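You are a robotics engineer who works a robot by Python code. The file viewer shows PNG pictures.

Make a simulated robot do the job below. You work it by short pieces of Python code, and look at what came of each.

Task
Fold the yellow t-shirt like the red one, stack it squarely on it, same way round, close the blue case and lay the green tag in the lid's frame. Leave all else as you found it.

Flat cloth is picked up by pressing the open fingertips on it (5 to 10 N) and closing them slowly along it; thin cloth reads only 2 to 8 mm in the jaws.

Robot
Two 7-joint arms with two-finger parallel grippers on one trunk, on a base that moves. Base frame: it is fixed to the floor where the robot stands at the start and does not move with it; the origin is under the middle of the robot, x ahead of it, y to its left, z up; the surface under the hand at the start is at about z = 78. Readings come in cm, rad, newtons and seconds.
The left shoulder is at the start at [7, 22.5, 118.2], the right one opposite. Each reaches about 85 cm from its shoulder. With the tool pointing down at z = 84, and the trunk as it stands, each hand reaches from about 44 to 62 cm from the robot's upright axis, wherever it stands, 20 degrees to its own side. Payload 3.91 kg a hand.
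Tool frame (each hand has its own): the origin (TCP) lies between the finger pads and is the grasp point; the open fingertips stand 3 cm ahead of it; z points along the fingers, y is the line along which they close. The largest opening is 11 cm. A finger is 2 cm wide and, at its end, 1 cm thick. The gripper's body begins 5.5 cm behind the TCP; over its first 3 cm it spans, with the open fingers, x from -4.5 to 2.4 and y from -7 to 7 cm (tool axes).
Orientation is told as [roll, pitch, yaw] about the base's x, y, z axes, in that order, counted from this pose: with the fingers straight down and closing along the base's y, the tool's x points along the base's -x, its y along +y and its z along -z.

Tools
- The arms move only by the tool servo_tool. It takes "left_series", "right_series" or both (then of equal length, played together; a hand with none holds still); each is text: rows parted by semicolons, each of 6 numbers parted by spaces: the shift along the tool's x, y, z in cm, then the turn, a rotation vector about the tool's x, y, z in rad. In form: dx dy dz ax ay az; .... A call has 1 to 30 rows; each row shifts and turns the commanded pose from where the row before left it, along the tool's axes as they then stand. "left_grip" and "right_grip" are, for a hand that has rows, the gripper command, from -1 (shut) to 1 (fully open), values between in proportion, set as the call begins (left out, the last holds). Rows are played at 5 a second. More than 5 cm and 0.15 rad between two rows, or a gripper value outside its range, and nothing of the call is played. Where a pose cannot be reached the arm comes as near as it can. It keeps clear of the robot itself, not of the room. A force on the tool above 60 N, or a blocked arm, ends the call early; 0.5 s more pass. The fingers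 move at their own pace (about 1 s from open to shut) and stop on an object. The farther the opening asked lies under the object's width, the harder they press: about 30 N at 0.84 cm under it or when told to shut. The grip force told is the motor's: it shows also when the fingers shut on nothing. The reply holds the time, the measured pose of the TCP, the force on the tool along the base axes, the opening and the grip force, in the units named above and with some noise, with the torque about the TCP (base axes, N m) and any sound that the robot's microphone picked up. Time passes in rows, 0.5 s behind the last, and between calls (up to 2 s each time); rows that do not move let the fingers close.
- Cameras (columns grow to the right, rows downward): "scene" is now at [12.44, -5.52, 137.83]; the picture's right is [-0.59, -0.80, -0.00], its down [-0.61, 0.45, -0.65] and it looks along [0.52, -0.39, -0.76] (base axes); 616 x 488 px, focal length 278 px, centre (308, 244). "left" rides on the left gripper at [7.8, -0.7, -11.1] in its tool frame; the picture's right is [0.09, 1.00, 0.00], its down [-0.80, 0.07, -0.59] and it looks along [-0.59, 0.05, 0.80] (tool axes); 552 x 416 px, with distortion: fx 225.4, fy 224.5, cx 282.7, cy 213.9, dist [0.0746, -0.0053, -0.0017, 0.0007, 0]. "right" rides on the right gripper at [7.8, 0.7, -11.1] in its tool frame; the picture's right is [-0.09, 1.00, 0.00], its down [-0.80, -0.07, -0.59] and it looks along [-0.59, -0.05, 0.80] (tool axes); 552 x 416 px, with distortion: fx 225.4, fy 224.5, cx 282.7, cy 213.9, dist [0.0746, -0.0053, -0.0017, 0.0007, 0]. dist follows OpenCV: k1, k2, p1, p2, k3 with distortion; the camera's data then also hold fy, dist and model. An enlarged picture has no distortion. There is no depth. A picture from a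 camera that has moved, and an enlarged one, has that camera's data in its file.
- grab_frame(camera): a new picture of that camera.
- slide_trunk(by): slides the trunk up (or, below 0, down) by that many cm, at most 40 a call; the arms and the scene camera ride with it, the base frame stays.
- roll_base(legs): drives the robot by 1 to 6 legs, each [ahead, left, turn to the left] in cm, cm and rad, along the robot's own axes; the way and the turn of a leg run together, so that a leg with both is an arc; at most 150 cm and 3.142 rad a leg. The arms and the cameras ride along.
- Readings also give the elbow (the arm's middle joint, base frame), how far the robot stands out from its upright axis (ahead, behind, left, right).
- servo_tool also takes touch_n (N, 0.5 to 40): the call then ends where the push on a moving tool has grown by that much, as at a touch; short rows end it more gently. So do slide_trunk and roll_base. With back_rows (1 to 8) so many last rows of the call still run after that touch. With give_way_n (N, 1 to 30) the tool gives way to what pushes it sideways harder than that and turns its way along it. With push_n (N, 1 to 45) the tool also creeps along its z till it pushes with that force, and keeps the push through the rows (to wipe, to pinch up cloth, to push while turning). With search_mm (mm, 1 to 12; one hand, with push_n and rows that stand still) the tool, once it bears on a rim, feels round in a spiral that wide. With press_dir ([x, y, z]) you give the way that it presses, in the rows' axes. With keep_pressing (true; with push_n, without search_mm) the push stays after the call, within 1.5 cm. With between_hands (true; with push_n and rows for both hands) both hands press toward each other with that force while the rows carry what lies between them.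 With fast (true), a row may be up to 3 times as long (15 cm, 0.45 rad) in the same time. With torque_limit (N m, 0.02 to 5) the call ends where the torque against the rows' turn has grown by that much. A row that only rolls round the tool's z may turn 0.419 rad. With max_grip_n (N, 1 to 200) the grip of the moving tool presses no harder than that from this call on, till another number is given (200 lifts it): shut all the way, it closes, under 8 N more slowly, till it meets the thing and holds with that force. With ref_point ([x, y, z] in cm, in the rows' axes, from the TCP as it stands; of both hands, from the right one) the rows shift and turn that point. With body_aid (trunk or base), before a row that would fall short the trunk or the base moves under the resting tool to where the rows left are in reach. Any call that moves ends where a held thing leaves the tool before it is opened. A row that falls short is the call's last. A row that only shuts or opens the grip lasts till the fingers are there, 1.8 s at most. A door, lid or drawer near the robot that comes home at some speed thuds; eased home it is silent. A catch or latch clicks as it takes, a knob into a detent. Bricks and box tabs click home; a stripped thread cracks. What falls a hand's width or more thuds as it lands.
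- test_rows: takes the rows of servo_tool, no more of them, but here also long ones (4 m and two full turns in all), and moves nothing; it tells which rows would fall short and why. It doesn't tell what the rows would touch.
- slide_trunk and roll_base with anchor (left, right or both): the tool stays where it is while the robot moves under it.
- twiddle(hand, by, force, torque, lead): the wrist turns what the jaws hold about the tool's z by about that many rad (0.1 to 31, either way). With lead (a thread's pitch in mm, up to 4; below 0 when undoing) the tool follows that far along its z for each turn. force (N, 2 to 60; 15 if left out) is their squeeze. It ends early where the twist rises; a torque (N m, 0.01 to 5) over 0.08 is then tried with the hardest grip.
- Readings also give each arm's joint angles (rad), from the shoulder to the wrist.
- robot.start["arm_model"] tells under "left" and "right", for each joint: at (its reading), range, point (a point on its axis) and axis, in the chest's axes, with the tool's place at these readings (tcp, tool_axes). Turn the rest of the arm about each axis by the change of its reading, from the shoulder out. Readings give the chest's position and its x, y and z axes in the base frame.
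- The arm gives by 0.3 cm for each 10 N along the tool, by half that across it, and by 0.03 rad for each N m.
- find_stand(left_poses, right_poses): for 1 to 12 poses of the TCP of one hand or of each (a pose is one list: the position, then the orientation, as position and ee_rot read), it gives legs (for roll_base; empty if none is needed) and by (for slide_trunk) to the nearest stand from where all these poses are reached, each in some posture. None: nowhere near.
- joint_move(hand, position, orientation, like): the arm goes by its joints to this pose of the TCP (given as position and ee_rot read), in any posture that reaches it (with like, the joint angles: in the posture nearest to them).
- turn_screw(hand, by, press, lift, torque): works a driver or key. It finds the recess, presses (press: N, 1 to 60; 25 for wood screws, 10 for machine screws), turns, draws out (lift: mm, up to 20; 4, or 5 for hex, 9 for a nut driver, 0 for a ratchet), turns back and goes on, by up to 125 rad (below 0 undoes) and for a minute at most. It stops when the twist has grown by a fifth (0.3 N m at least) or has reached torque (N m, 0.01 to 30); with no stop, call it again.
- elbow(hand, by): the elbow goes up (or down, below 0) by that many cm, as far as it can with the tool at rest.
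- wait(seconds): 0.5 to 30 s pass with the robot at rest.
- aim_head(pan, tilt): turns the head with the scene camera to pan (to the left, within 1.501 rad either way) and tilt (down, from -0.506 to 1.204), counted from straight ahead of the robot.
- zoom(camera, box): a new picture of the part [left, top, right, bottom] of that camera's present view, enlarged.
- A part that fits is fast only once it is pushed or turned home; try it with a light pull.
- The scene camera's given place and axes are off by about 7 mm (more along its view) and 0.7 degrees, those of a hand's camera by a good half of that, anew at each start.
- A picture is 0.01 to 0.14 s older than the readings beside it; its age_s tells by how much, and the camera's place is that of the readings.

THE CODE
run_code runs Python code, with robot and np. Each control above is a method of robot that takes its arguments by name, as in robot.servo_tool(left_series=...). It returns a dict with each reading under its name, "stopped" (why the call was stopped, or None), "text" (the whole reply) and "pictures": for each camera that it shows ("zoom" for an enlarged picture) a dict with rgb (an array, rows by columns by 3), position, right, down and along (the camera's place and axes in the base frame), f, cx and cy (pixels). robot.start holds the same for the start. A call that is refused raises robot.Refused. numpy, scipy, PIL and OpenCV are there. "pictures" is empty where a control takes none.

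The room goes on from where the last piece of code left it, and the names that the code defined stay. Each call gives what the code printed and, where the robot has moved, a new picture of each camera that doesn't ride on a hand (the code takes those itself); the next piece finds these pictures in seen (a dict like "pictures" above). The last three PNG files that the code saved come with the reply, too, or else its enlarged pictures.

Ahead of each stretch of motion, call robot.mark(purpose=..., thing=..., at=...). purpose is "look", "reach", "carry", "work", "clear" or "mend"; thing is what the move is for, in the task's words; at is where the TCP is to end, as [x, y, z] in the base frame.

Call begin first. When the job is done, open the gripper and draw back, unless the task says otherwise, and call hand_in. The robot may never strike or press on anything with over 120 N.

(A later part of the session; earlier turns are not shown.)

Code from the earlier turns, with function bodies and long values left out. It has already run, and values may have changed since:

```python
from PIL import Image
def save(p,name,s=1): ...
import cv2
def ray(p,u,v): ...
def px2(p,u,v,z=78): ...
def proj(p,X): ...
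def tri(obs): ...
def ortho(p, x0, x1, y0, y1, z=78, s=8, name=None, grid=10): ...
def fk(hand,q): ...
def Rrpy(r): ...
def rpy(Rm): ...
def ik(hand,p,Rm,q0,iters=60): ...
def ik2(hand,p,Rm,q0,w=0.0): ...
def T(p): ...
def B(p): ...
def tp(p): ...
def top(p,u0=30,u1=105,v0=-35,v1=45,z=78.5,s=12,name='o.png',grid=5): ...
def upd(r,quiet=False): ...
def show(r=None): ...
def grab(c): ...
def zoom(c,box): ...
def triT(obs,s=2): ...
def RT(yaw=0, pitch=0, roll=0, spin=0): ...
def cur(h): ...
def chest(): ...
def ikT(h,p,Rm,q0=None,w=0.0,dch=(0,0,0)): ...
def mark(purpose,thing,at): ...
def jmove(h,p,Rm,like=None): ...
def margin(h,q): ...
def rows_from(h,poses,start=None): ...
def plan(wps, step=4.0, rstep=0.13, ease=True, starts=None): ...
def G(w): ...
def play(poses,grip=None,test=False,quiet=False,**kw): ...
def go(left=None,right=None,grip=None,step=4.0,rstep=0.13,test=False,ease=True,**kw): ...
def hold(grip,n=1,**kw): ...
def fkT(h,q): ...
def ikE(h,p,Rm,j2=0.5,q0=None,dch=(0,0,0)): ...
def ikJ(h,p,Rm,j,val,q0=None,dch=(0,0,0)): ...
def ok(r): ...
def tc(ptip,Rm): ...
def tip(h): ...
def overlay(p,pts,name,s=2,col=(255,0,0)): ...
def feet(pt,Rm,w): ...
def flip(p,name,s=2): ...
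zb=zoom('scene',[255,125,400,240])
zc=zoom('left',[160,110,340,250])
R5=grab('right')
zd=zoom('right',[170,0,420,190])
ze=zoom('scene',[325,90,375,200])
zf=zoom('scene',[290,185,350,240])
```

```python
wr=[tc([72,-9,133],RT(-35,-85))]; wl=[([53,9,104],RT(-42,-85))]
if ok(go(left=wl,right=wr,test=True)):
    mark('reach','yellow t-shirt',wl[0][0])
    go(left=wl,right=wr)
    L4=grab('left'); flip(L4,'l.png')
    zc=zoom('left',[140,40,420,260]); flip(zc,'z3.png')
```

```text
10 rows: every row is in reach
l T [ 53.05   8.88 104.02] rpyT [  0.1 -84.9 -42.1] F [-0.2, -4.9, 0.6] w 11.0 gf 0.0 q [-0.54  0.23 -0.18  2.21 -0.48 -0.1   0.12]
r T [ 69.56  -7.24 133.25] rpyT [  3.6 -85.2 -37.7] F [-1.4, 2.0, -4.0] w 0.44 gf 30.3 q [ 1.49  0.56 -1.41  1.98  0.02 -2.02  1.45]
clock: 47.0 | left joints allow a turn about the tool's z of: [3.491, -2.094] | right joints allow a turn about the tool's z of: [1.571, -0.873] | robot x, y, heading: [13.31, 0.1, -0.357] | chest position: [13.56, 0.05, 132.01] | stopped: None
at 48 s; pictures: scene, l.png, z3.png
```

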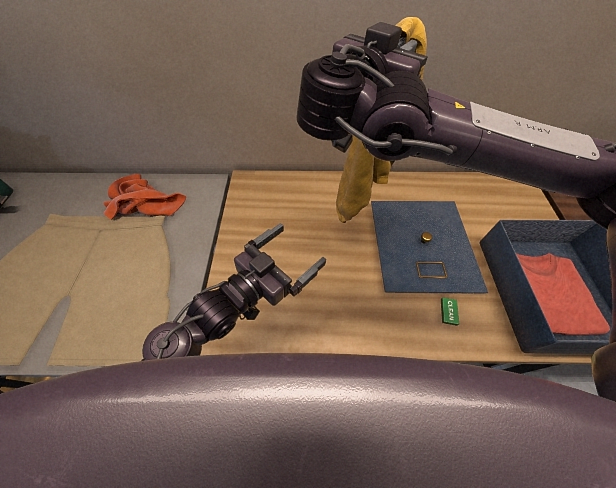

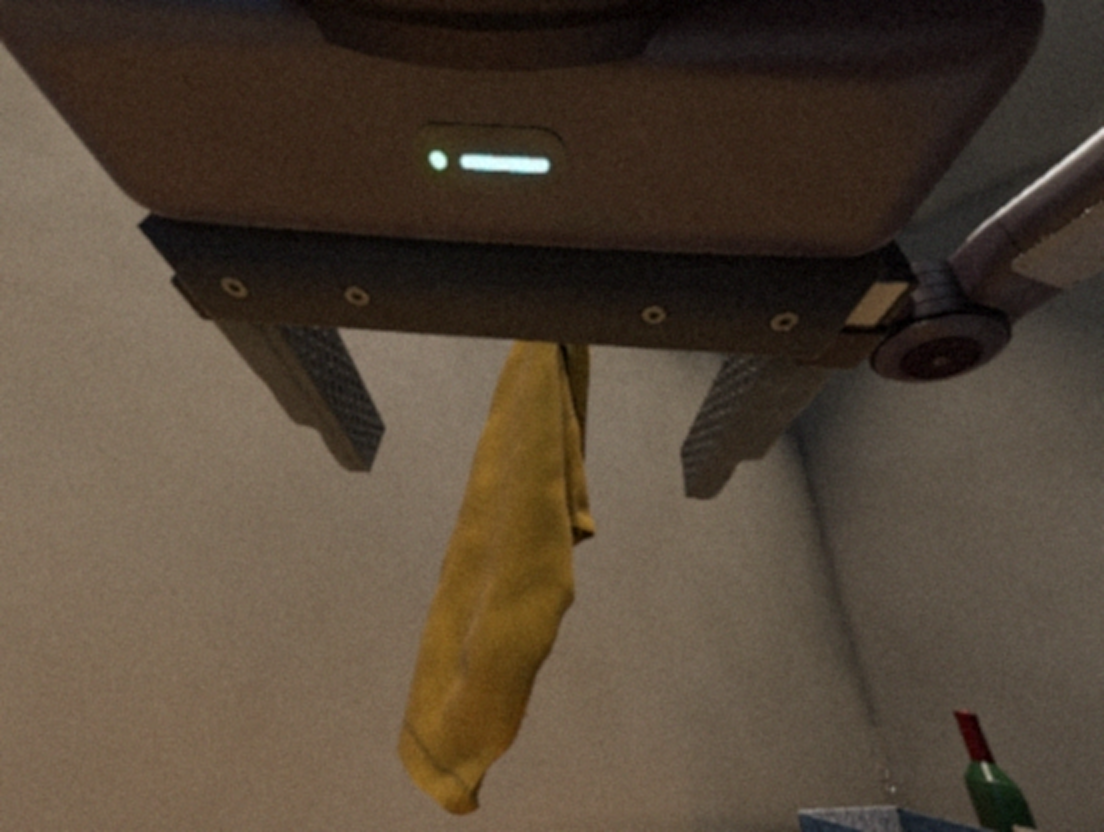

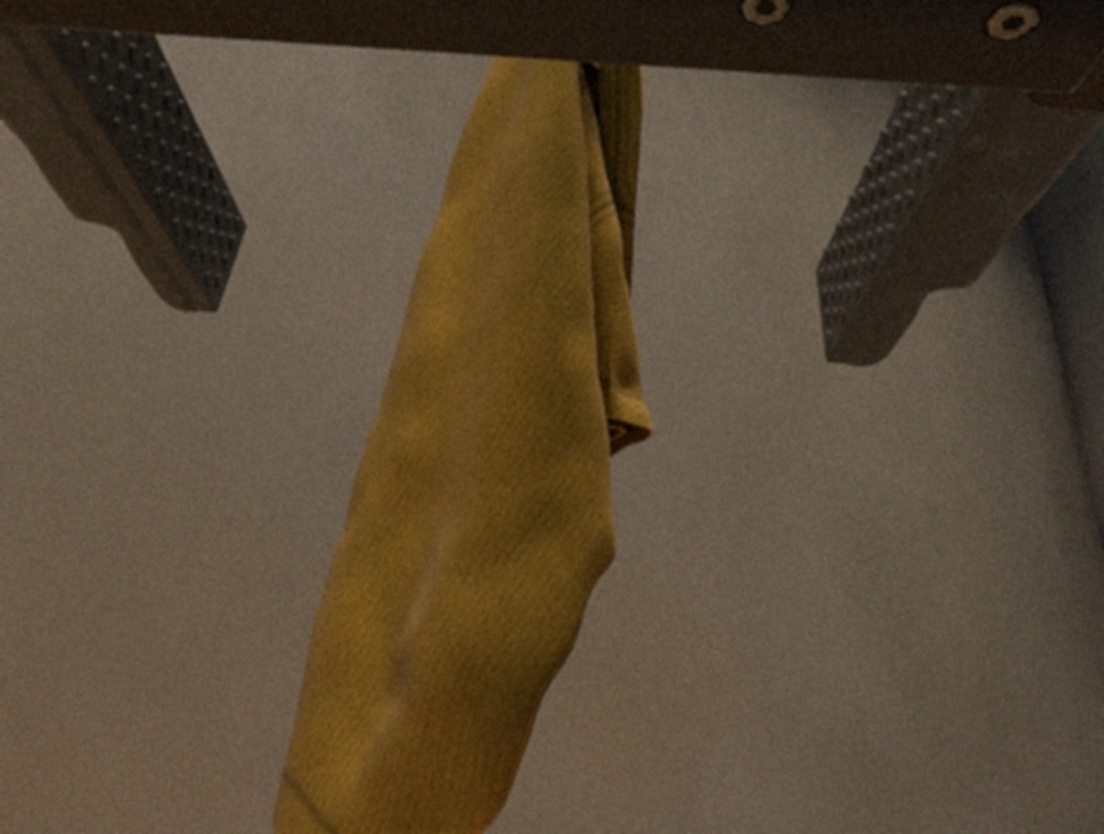

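```python
def bright(p,name,s=2,g=0.7,fl=False):
    a=p['rgb'][::-1,::-1] if fl else p['rgb']
    a=(255*(a/255.)**g*1.15).clip(0,255).astype(np.uint8)
    Image.fromarray(cv2.resize(a,None,fx=s,fy=s,interpolation=cv2.INTER_CUBIC)).save(name)
zs=zoom('scene',[315,135,420,230]); bright(zs,'z1.png')
zl=zoom('left',[215,125,330,250]); bright(zl,'z2.png',fl=True)
zr_=zoom('right',[170,0,420,190]); bright(zr_,'z3.png',fl=True)
```

```text
at 48 s; pictures: z1.png, z2.png, z3.png
```

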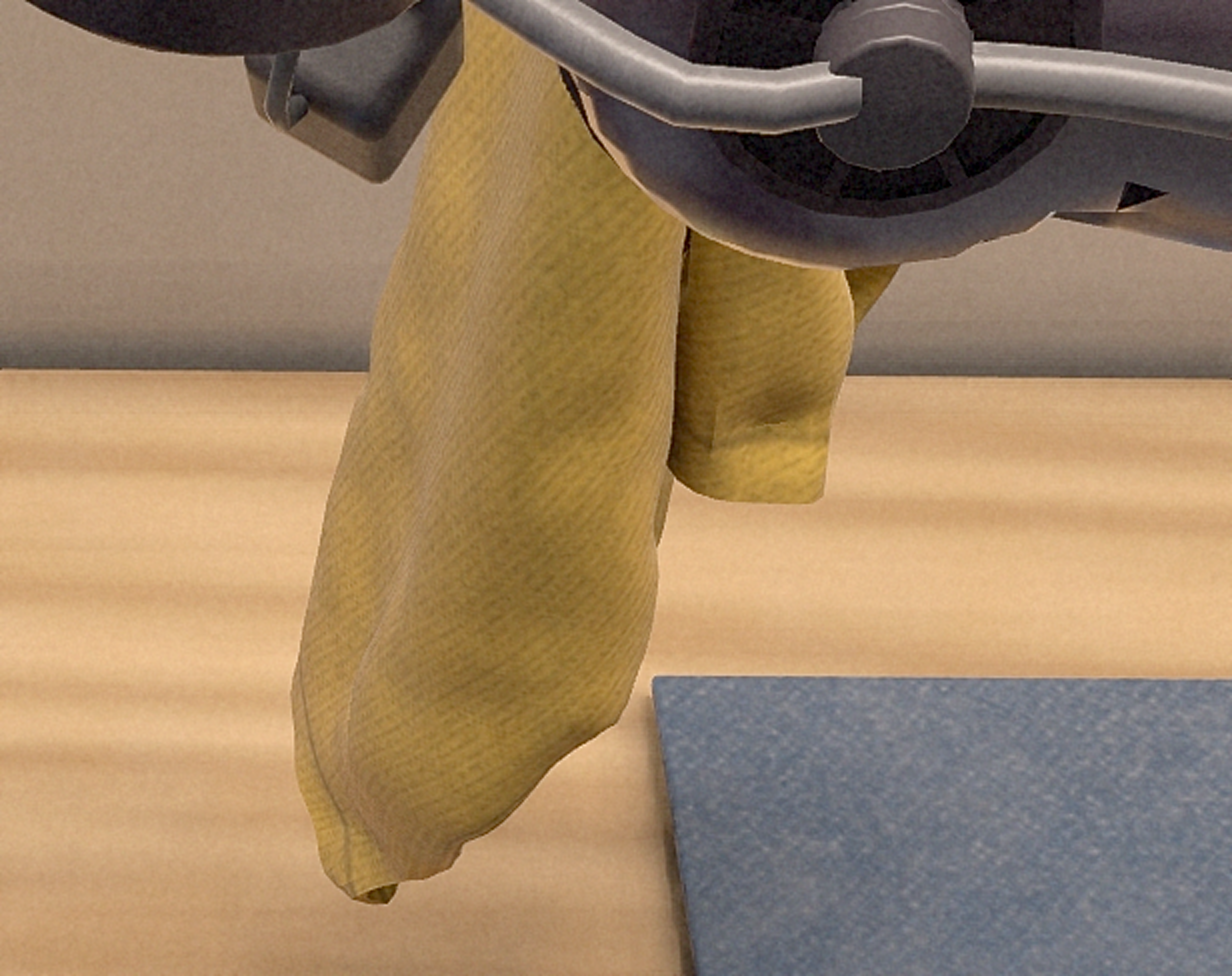

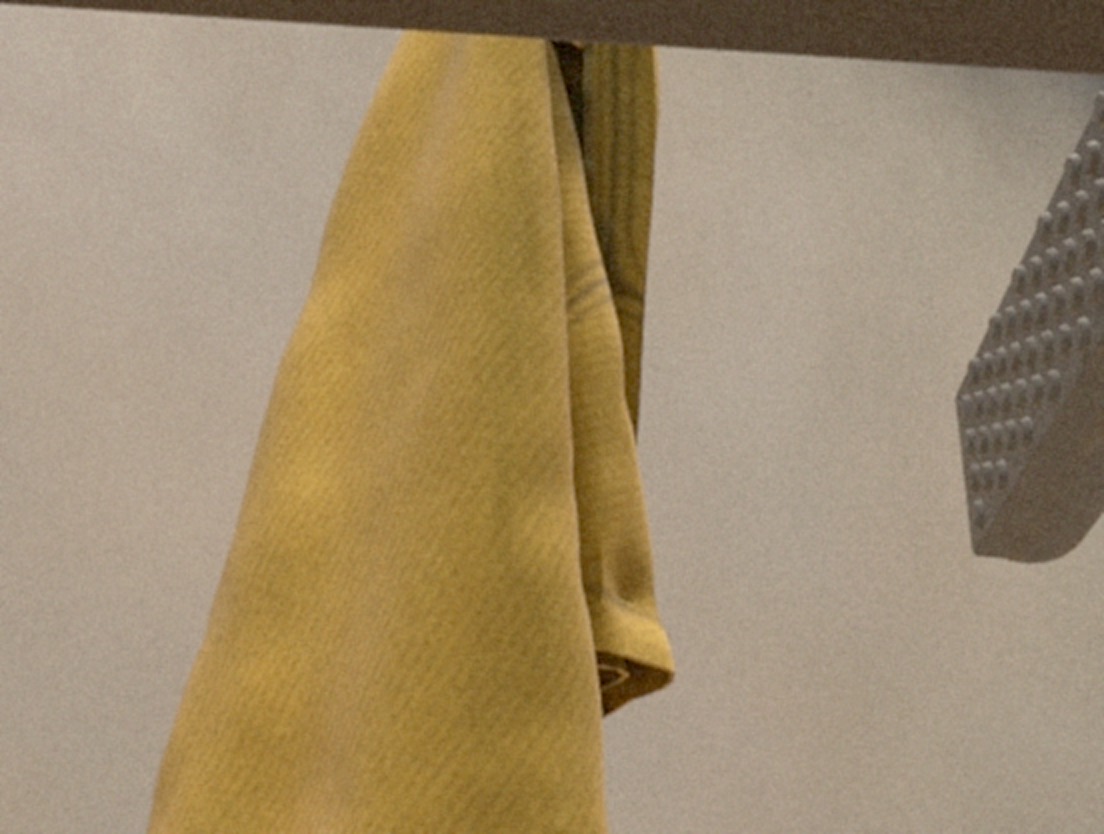

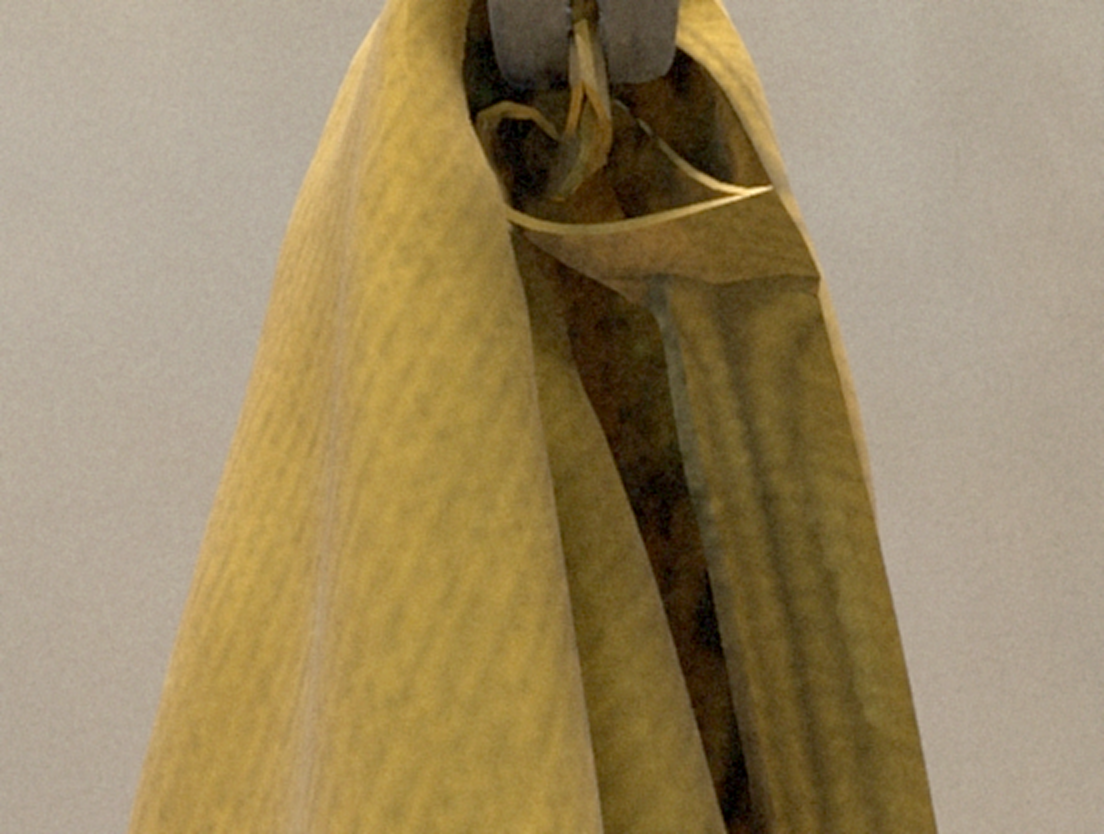

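```python
def fx(p,u,v,s=2):
    H,W=p['rgb'].shape[:2]; return (W*s-1-u,H*s-1-v)
print('sleeve corner',triT([(zs,822,498),(zl,*fx(zl,672,680))]))
print('sleeve corner alt',triT([(zs,690,490),(zl,*fx(zl,672,680))]))
print('sleeve corner + earlier',triT([(zs,822,498),(zl,*fx(zl,605,715))]))
print('hem low',triT([(zs,380,903),(L4,*fx(L4,460,813))]))
print('cone knee',triT([(zs,617,720),(L4,*fx(L4,572,600))]))
def epi(pa,u,v,pb,ts,fl=False):
    o,d=ray(tp(pa),u/2,v/2)
    for t in ts:
        X=o+d*t; uv=proj(tp(pb),X)[0]*2
        if fl: uv=np.array(fx(pb,*uv))
        print(X,uv.round())
epi(zs,822,498,zl,range(58,72,2),True); print(); epi(zs,672,465,zl,range(58,72,2),True); print(); epi(zs,880,290,zl,range(58,72,2),True)
```

```text
sleeve corner (array([ 68.72, -11.26, 107.53]), [0.3, 0.3])
sleeve corner alt (array([ 68.08,  -9.18, 107.38]), [0.72, 0.72])
sleeve corner + earlier (array([ 70.16, -11.24, 106.63]), [0.89, 0.89])
hem low (array([70.8 , -3.72, 91.13]), [0.69, 0.69])
cone knee (array([ 67.42,  -7.81, 102.06]), [0.36, 0.36])
[ 65.02 -10.12 110.94] [771. 504.]
[ 66.39 -10.64 109.58] [741. 578.]
[ 67.75 -11.17 108.21] [711. 650.]
[ 69.12 -11.69 106.85] [683. 720.]
[ 70.48 -12.21 105.48] [655. 788.]
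[ 71.84 -12.74 104.12] [627. 855.]
[ 73.21 -13.26 102.75] [601. 920.]

[ 65.92  -7.37 110.89] [663. 478.]
[ 67.32  -7.8  109.53] [629. 553.]
[ 68.71  -8.23 108.16] [597. 627.]
[ 70.11  -8.66 106.79] [565. 698.]
[ 71.5   -9.09 105.43] [534. 768.]
[ 72.9   -9.52 104.06] [504. 836.]
[ 74.29  -9.95 102.69] [474. 902.]

[ 67.48 -10.85 113.87] [713. 428.]
[ 68.93 -11.4  112.6 ] [684. 493.]
[ 70.37 -11.95 111.34] [657. 557.]
[ 71.82 -12.5  110.07] [630. 619.]
[ 73.27 -13.04 108.81] [604. 679.]
[ 74.72 -13.59 107.54] [578. 737.]
[ 76.17 -14.14 106.28] [554. 793.]
at 48 s; pictures: none, as the robot has not moved
```

```python
wr=[tc([72,-8,133],RT(-33,-85,0,-75))]
if ok(go(right=wr,test=True)):
    mark('work','yellow t-shirt',wr[0][0])
    go(right=wr)
    zs=zoom('scene',[300,130,430,240]); bright(zs,'z1.png')
    zl=zoom('left',[150,10,400,250]); bright(zl,'z2.png',fl=True)
```

```text
12 rows: every row is in reach
l T [ 53.04   8.9  104.03] rpyT [  0.3 -84.9 -42.2] F [-0.5, -4.9, 0.4] w 11.0 gf 0.0 q [-0.54  0.23 -0.18  2.21 -0.48 -0.09  0.12]
r T [ 69.48  -6.34 133.28] rpyT [  84.7  -15.  -121.8] F [-1.0, 1.0, -3.3] w 0.42 gf 29.9 q [ 1.54  0.55 -1.49  1.97  0.14 -2.02  2.69]
clock: 50.3 | right joints allow a turn about the tool's z of: [0.349, -2.094] | robot x, y, heading: [13.31, 0.1, -0.357] | chest position: [13.55, 0.07, 132.19] | stopped: None
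at 51 s; pictures: scene, z1.png, z2.png
```

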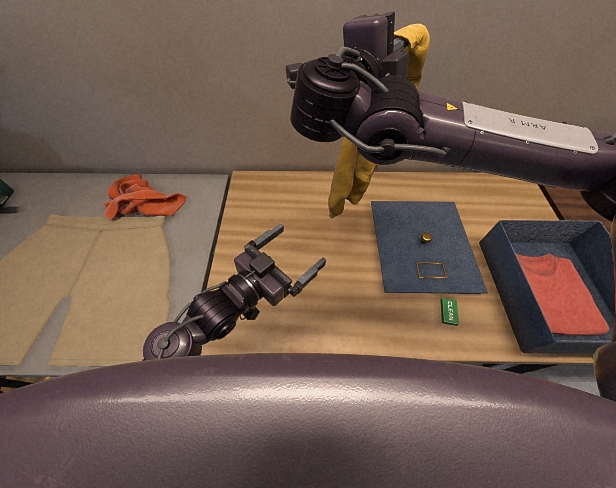

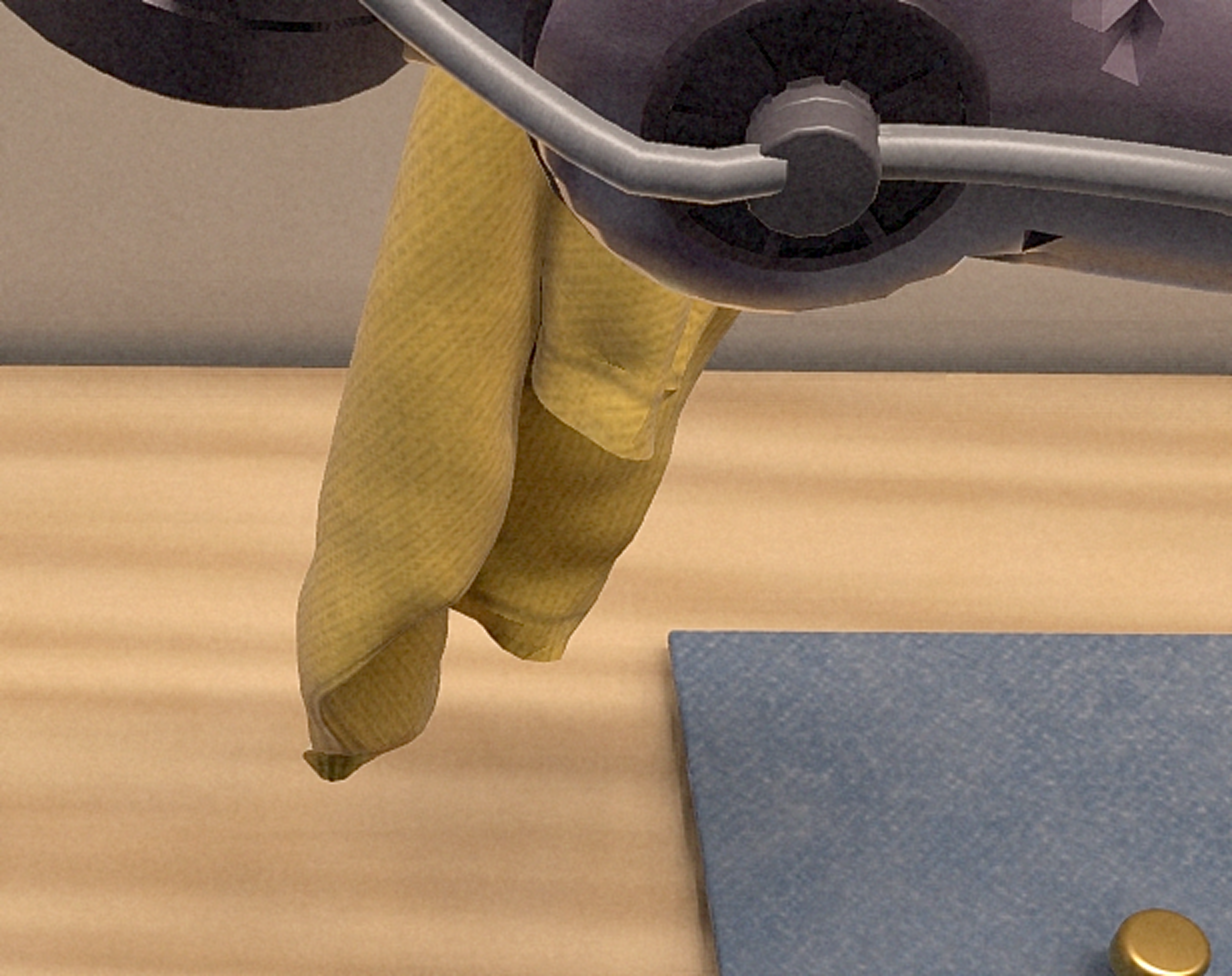

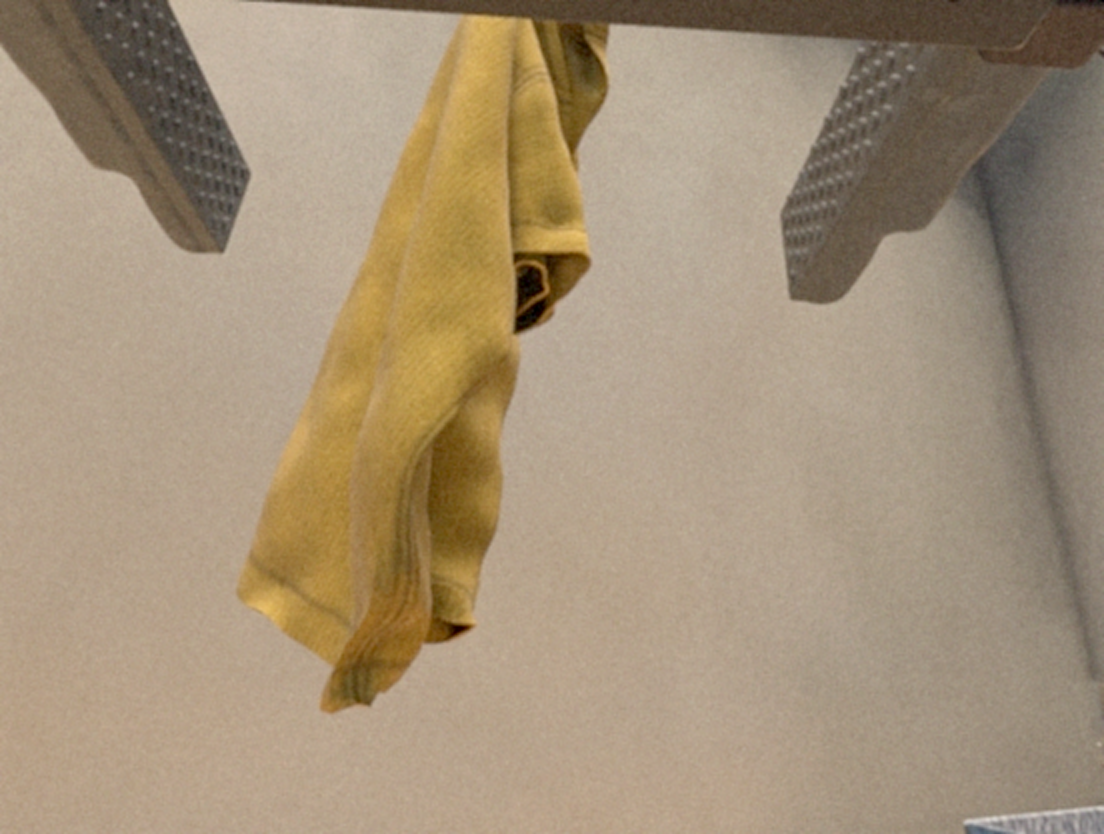

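```python
zs2=zoom('scene',[340,145,395,190]); bright(zs2,'z1.png')
zl2=zoom('left',[235,155,310,250]); bright(zl2,'z2.png',fl=True)
print('vertex',triT([(zs,650,458),(zl,*fx(zl,591,264))]))
print('left',triT([(zs,537,392),(zl,*fx(zl,514,252))]))
print('hem B',triT([(zs,330,780),(zl,*fx(zl,326,712))]))
print('hem A',triT([(zs,557,658),(zl,*fx(zl,475,626))]))
print('knee',triT([(zs,450,606),(zl,*fx(zl,463,400))]))
```

```text
vertex (array([ 66.51,  -6.54, 110.35]), [0.28, 0.28])
left (array([ 68.49,  -4.05, 110.5 ]), [0.36, 0.36])
hem B (array([70.08, -0.25, 94.3 ]), [0.74, 0.74])
hem A (array([72.16, -6.9 , 97.01]), [0.37, 0.37])
knee (array([ 68.13,  -2.5 , 103.9 ]), [0.71, 0.71])
at 51 s; pictures: z1.png, z2.png
```

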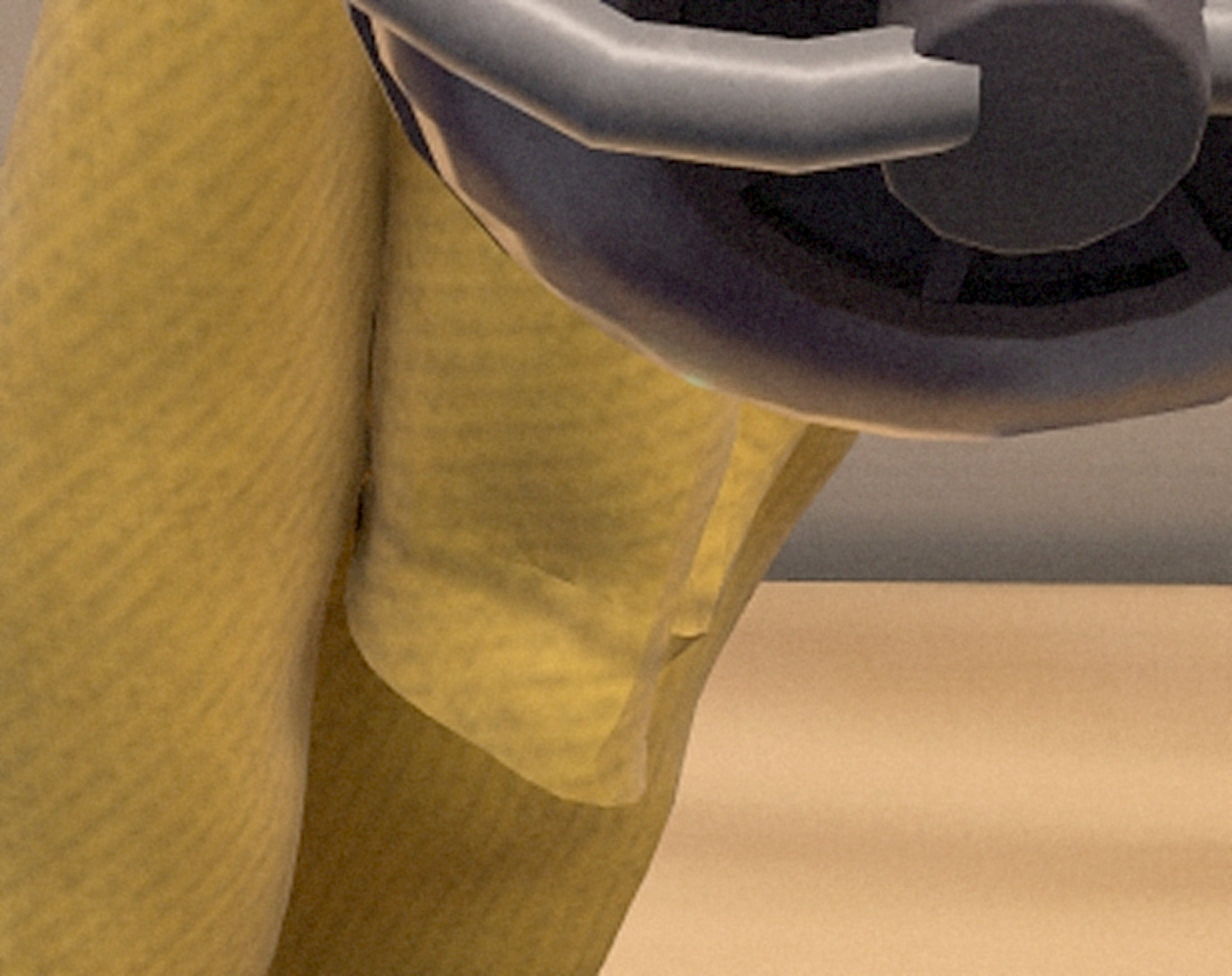

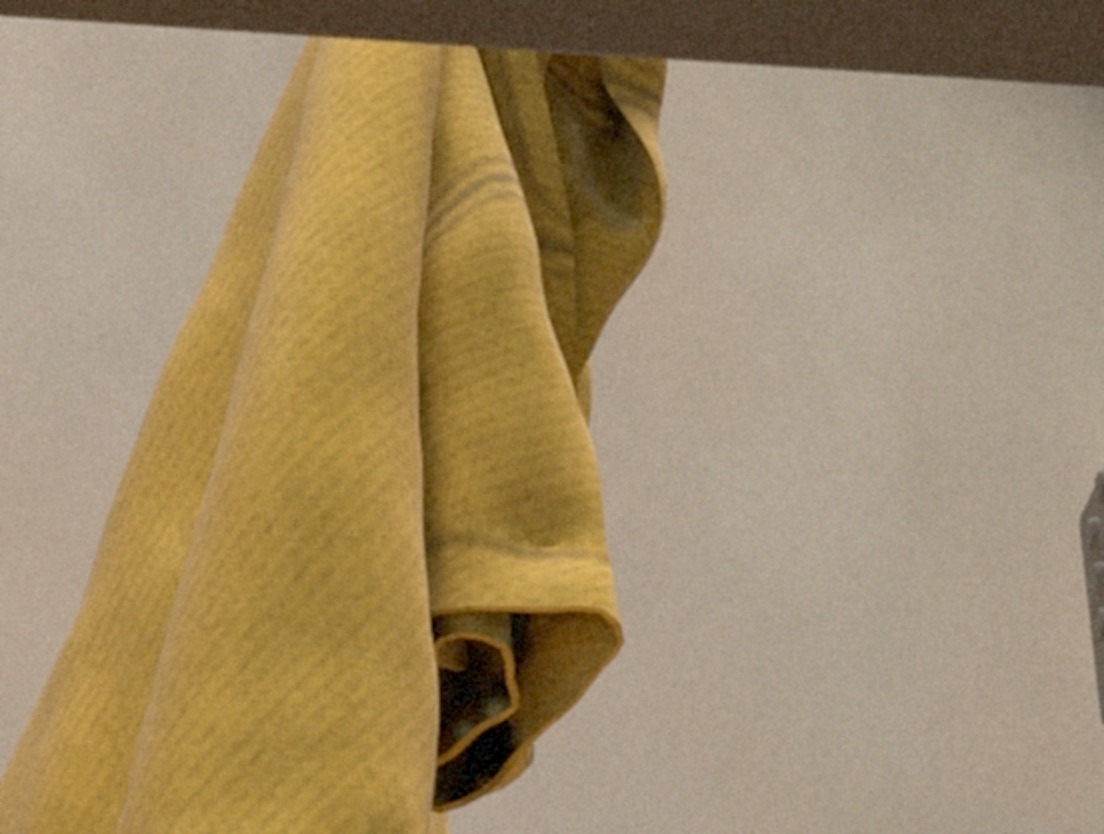

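```python
wl=[([55,1,108],RT(-22,-86)),tc([63,-6.7,112],RT(2,-88))]
if ok(go(left=wl,test=True)):
    mark('reach','yellow t-shirt',wl[-1][0])
    go(left=wl,grip={'left':4.6})
    zl3=zoom('left',[190,90,380,250]); bright(zl3,'z2.png',fl=True)
    zs3=zoom('scene',[320,135,410,215]); bright(zs3,'z1.png')
```

```text
7 rows: left hand would fall short: row 6, 7 (row 6: the arm would meet the robot's body; short by 0.9 cm and 0.035 rad; another posture of the arm reaches the last pose; with body_aid the robot looks for a place from which the rows are in reach)
at 51 s; pictures: scene
```

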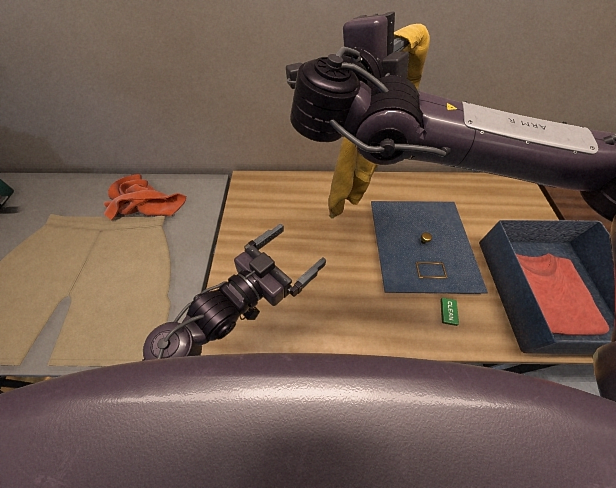

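```python
for yw in (0,-4,-8,-12):
    Rm=RT(yw,-88); g=np.array([69.2,-6.7,112.]); pre=g-4.8*Rm[:,2]
    print(yw,end=' '); go(left=[([56,1,108],RT(-25,-86)),tc(pre,Rm),tc(g,Rm)],test=True)
```

```text
0 8 rows: left hand would fall short: row 6 (row 6: the arm would meet the robot's body; short by 0.9 cm and 0.035 rad; another posture of the arm reaches the last pose; with body_aid the robot looks for a place from which the rows are in reach)
-4 8 rows: every row is in reach
-8 7 rows: every row is in reach
-12 7 rows: every row is in reach
at 51 s; pictures: scene
```

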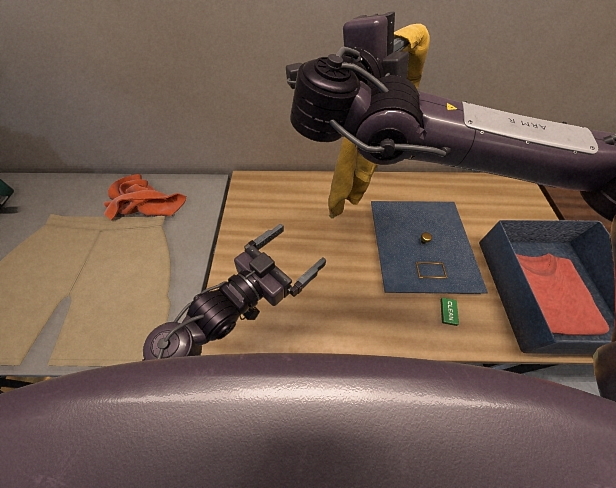

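```python
Rm=RT(-5,-88); g=np.array([69.2,-6.7,112.]); pre=g-4.8*Rm[:,2]
wl=[([56,1,108],RT(-25,-86)),tc(pre,Rm)]
if ok(go(left=wl,test=True)):
    mark('reach','yellow t-shirt',wl[-1][0])
    go(left=wl,grip={'left':4.6})
    zl3=zoom('left',[190,90,380,250]); bright(zl3,'z2.png',fl=True)
    zs3=zoom('scene',[320,135,410,215]); bright(zs3,'z1.png')
```

```text
7 rows: every row is in reach
l T [ 61.47  -6.1  112.28] rpyT [ -3.6 -87.9  -1.4] F [-1.8, -4.0, -0.8] w 4.6 gf 0.0 q [ 0.3  -0.1  -1.28  1.7   1.26 -0.38 -0.2 ]
r T [ 69.48  -6.48 133.27] rpyT [  84.7  -15.1 -121.8] F [-1.7, 1.5, -4.0] w 0.42 gf 29.9 q [ 1.54  0.55 -1.49  1.97  0.14 -2.02  2.69]
clock: 55.0 | left joints allow a turn about the tool's z of: [2.793, -0.175] | robot x, y, heading: [13.31, 0.1, -0.357] | chest position: [13.62, -0.13, 132.14] | stopped: None
at 56 s; pictures: scene, z2.png, z1.png
```

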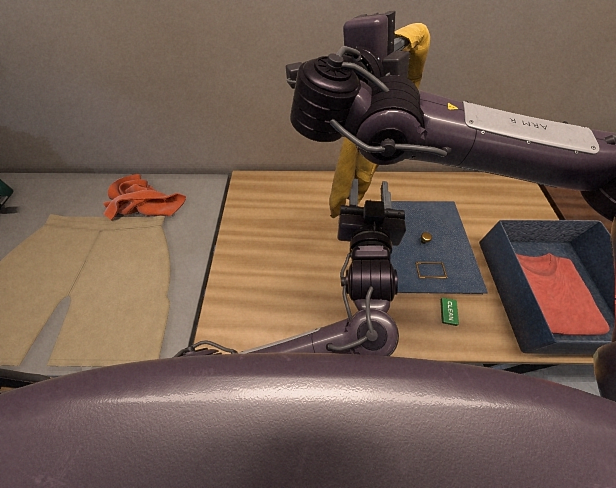

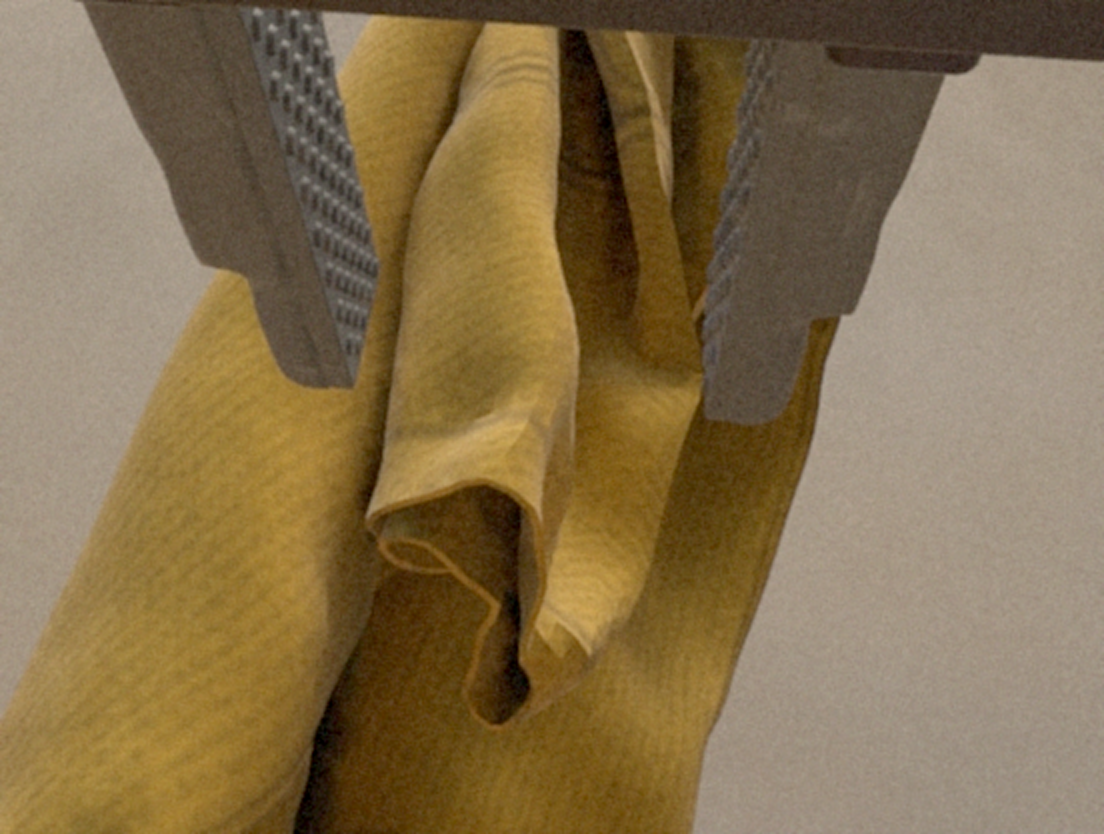

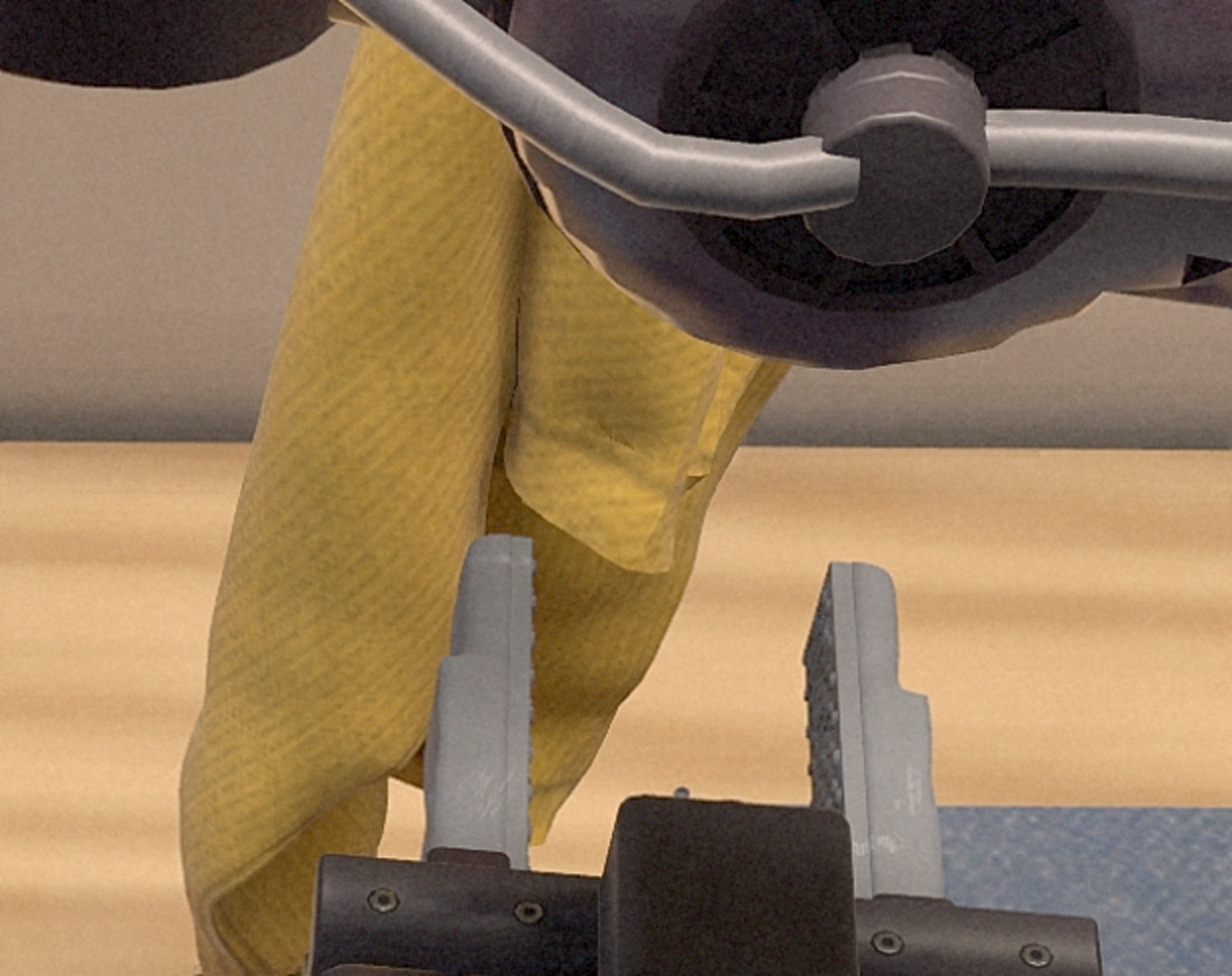

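```python
print('vertex',triT([(zs3,665,570),(zl3,*fx(zl3,500,485))]),triT([(zl2,*fx(zl2,620,635)),(zl3,*fx(zl3,530,505))]))
print('left',triT([(zs3,507,475),(zl3,*fx(zl3,368,520))]))
print('far loop',triT([(zl2,*fx(zl2,437,808)),(zl3,*fx(zl3,495,727))]))
print('top corner',triT([(zl2,*fx(zl2,530,760)),(zl3,*fx(zl3,597,655))]),triT([(zs3,708,476),(zl3,*fx(zl3,597,655))]))
print('inner',triT([(zl2,*fx(zl2,518,707)),(zl3,*fx(zl3,498,605))]))
print(tip('left'))
```

```text
vertex (array([ 65.72,  -6.27, 110.77]), [0.43, 0.43]) (array([ 66.74,  -6.34, 110.7 ]), [0.1, 0.1])
left (array([ 67.91,  -4.13, 110.74]), [0.21, 0.21])
far loop (array([ 71.26,  -6.29, 108.45]), [0.12, 0.12])
top corner (array([ 70.51,  -7.82, 109.63]), [0.1, 0.1]) (array([ 69.31,  -7.87, 109.47]), [0.19, 0.19])
inner (array([ 68.98,  -6.08, 109.82]), [0.12, 0.12])
[ 64.45  -6.36 112.17]
at 56 s; pictures: none, as the robot has not moved
```

```python
Rm=RT(-4,-88); g=np.array([71.0,-6.45,111.8])
mark('reach','yellow t-shirt',tc(g,Rm)[0])
go(left=[tc(g,Rm)],grip={'left':5.0},step=1.6)
zl4=zoom('left',[190,90,380,250]); bright(zl4,'z2.png',fl=True)
zs4=zoom('scene',[320,135,410,215]); bright(zs4,'z1.png')
```

```text
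l T [ 67.96  -6.28 111.93] rpyT [  1.8 -88.1  -5.8] F [-3.7, -3.2, -1.0] w 4.99 gf 0.1 q [ 0.44 -0.12 -1.21  1.51  1.16 -0.46 -0.04]
r T [ 69.45  -6.51 133.28] rpyT [  84.7  -15.  -121.8] F [-1.9, 1.2, -3.2] w 0.42 gf 30.1 q [ 1.54  0.55 -1.49  1.98  0.14 -2.02  2.69]
clock: 57.5 | left joints allow a turn about the tool's z of: [3.316, 0.0] | robot x, y, heading: [13.31, 0.1, -0.357] | chest position: [13.64, -0.13, 132.14] | stopped: None
at 58 s; pictures: scene, z2.png, z1.png
```

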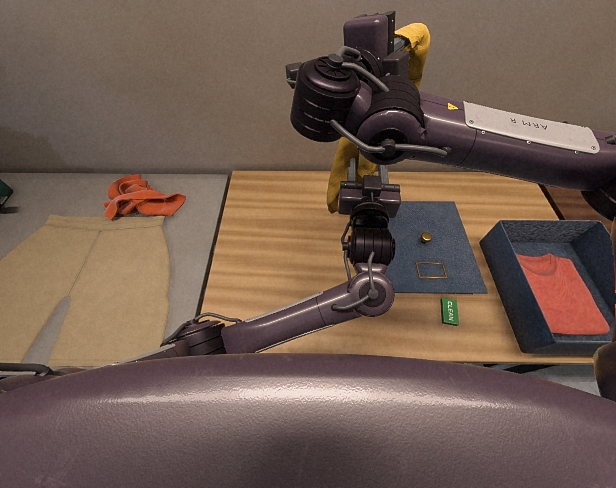

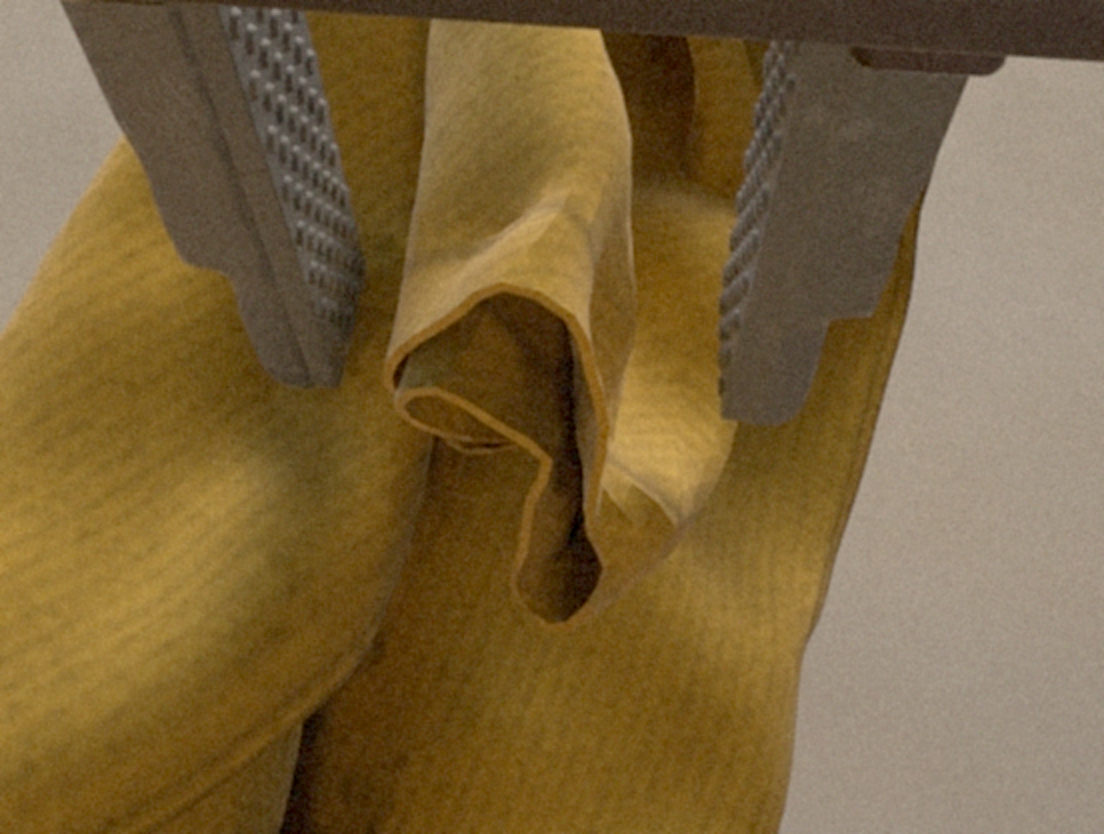

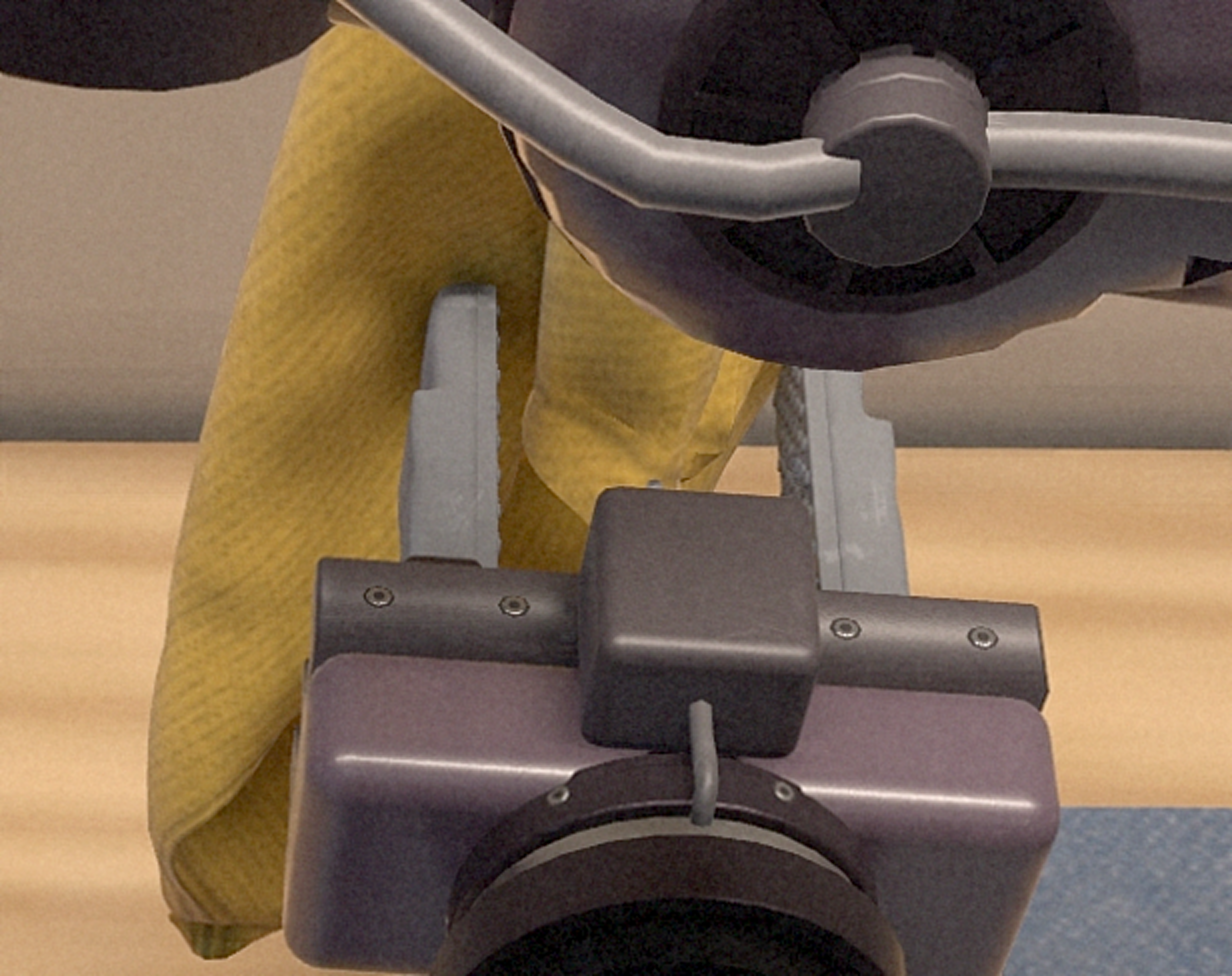

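```python
mark('work','yellow t-shirt',cur('left')[0])
hold({'left':0},1,max_grip_n=30)
zl4=zoom('left',[190,90,380,250]); bright(zl4,'z2.png',fl=True)
zs4=zoom('scene',[320,135,410,215]); bright(zs4,'z1.png')
```

```text
l T [ 68.01  -6.28 111.89] rpyT [  8.1 -88.1 -12.1] F [-3.0, -3.4, -0.4] w 0.39 gf 29.9 q [ 0.44 -0.12 -1.21  1.51  1.16 -0.45 -0.04]
r T [ 69.46  -6.52 133.28] rpyT [  84.7  -15.  -121.8] F [-1.9, 1.2, -3.3] w 0.42 gf 29.9 q [ 1.54  0.55 -1.49  1.98  0.14 -2.02  2.69]
clock: 59.5 | left joints allow a turn about the tool's z of: [3.316, 0.0] | robot x, y, heading: [13.31, 0.1, -0.357] | chest position: [13.63, -0.14, 132.14] | stopped: None
at 60 s; pictures: scene, z2.png, z1.png
```

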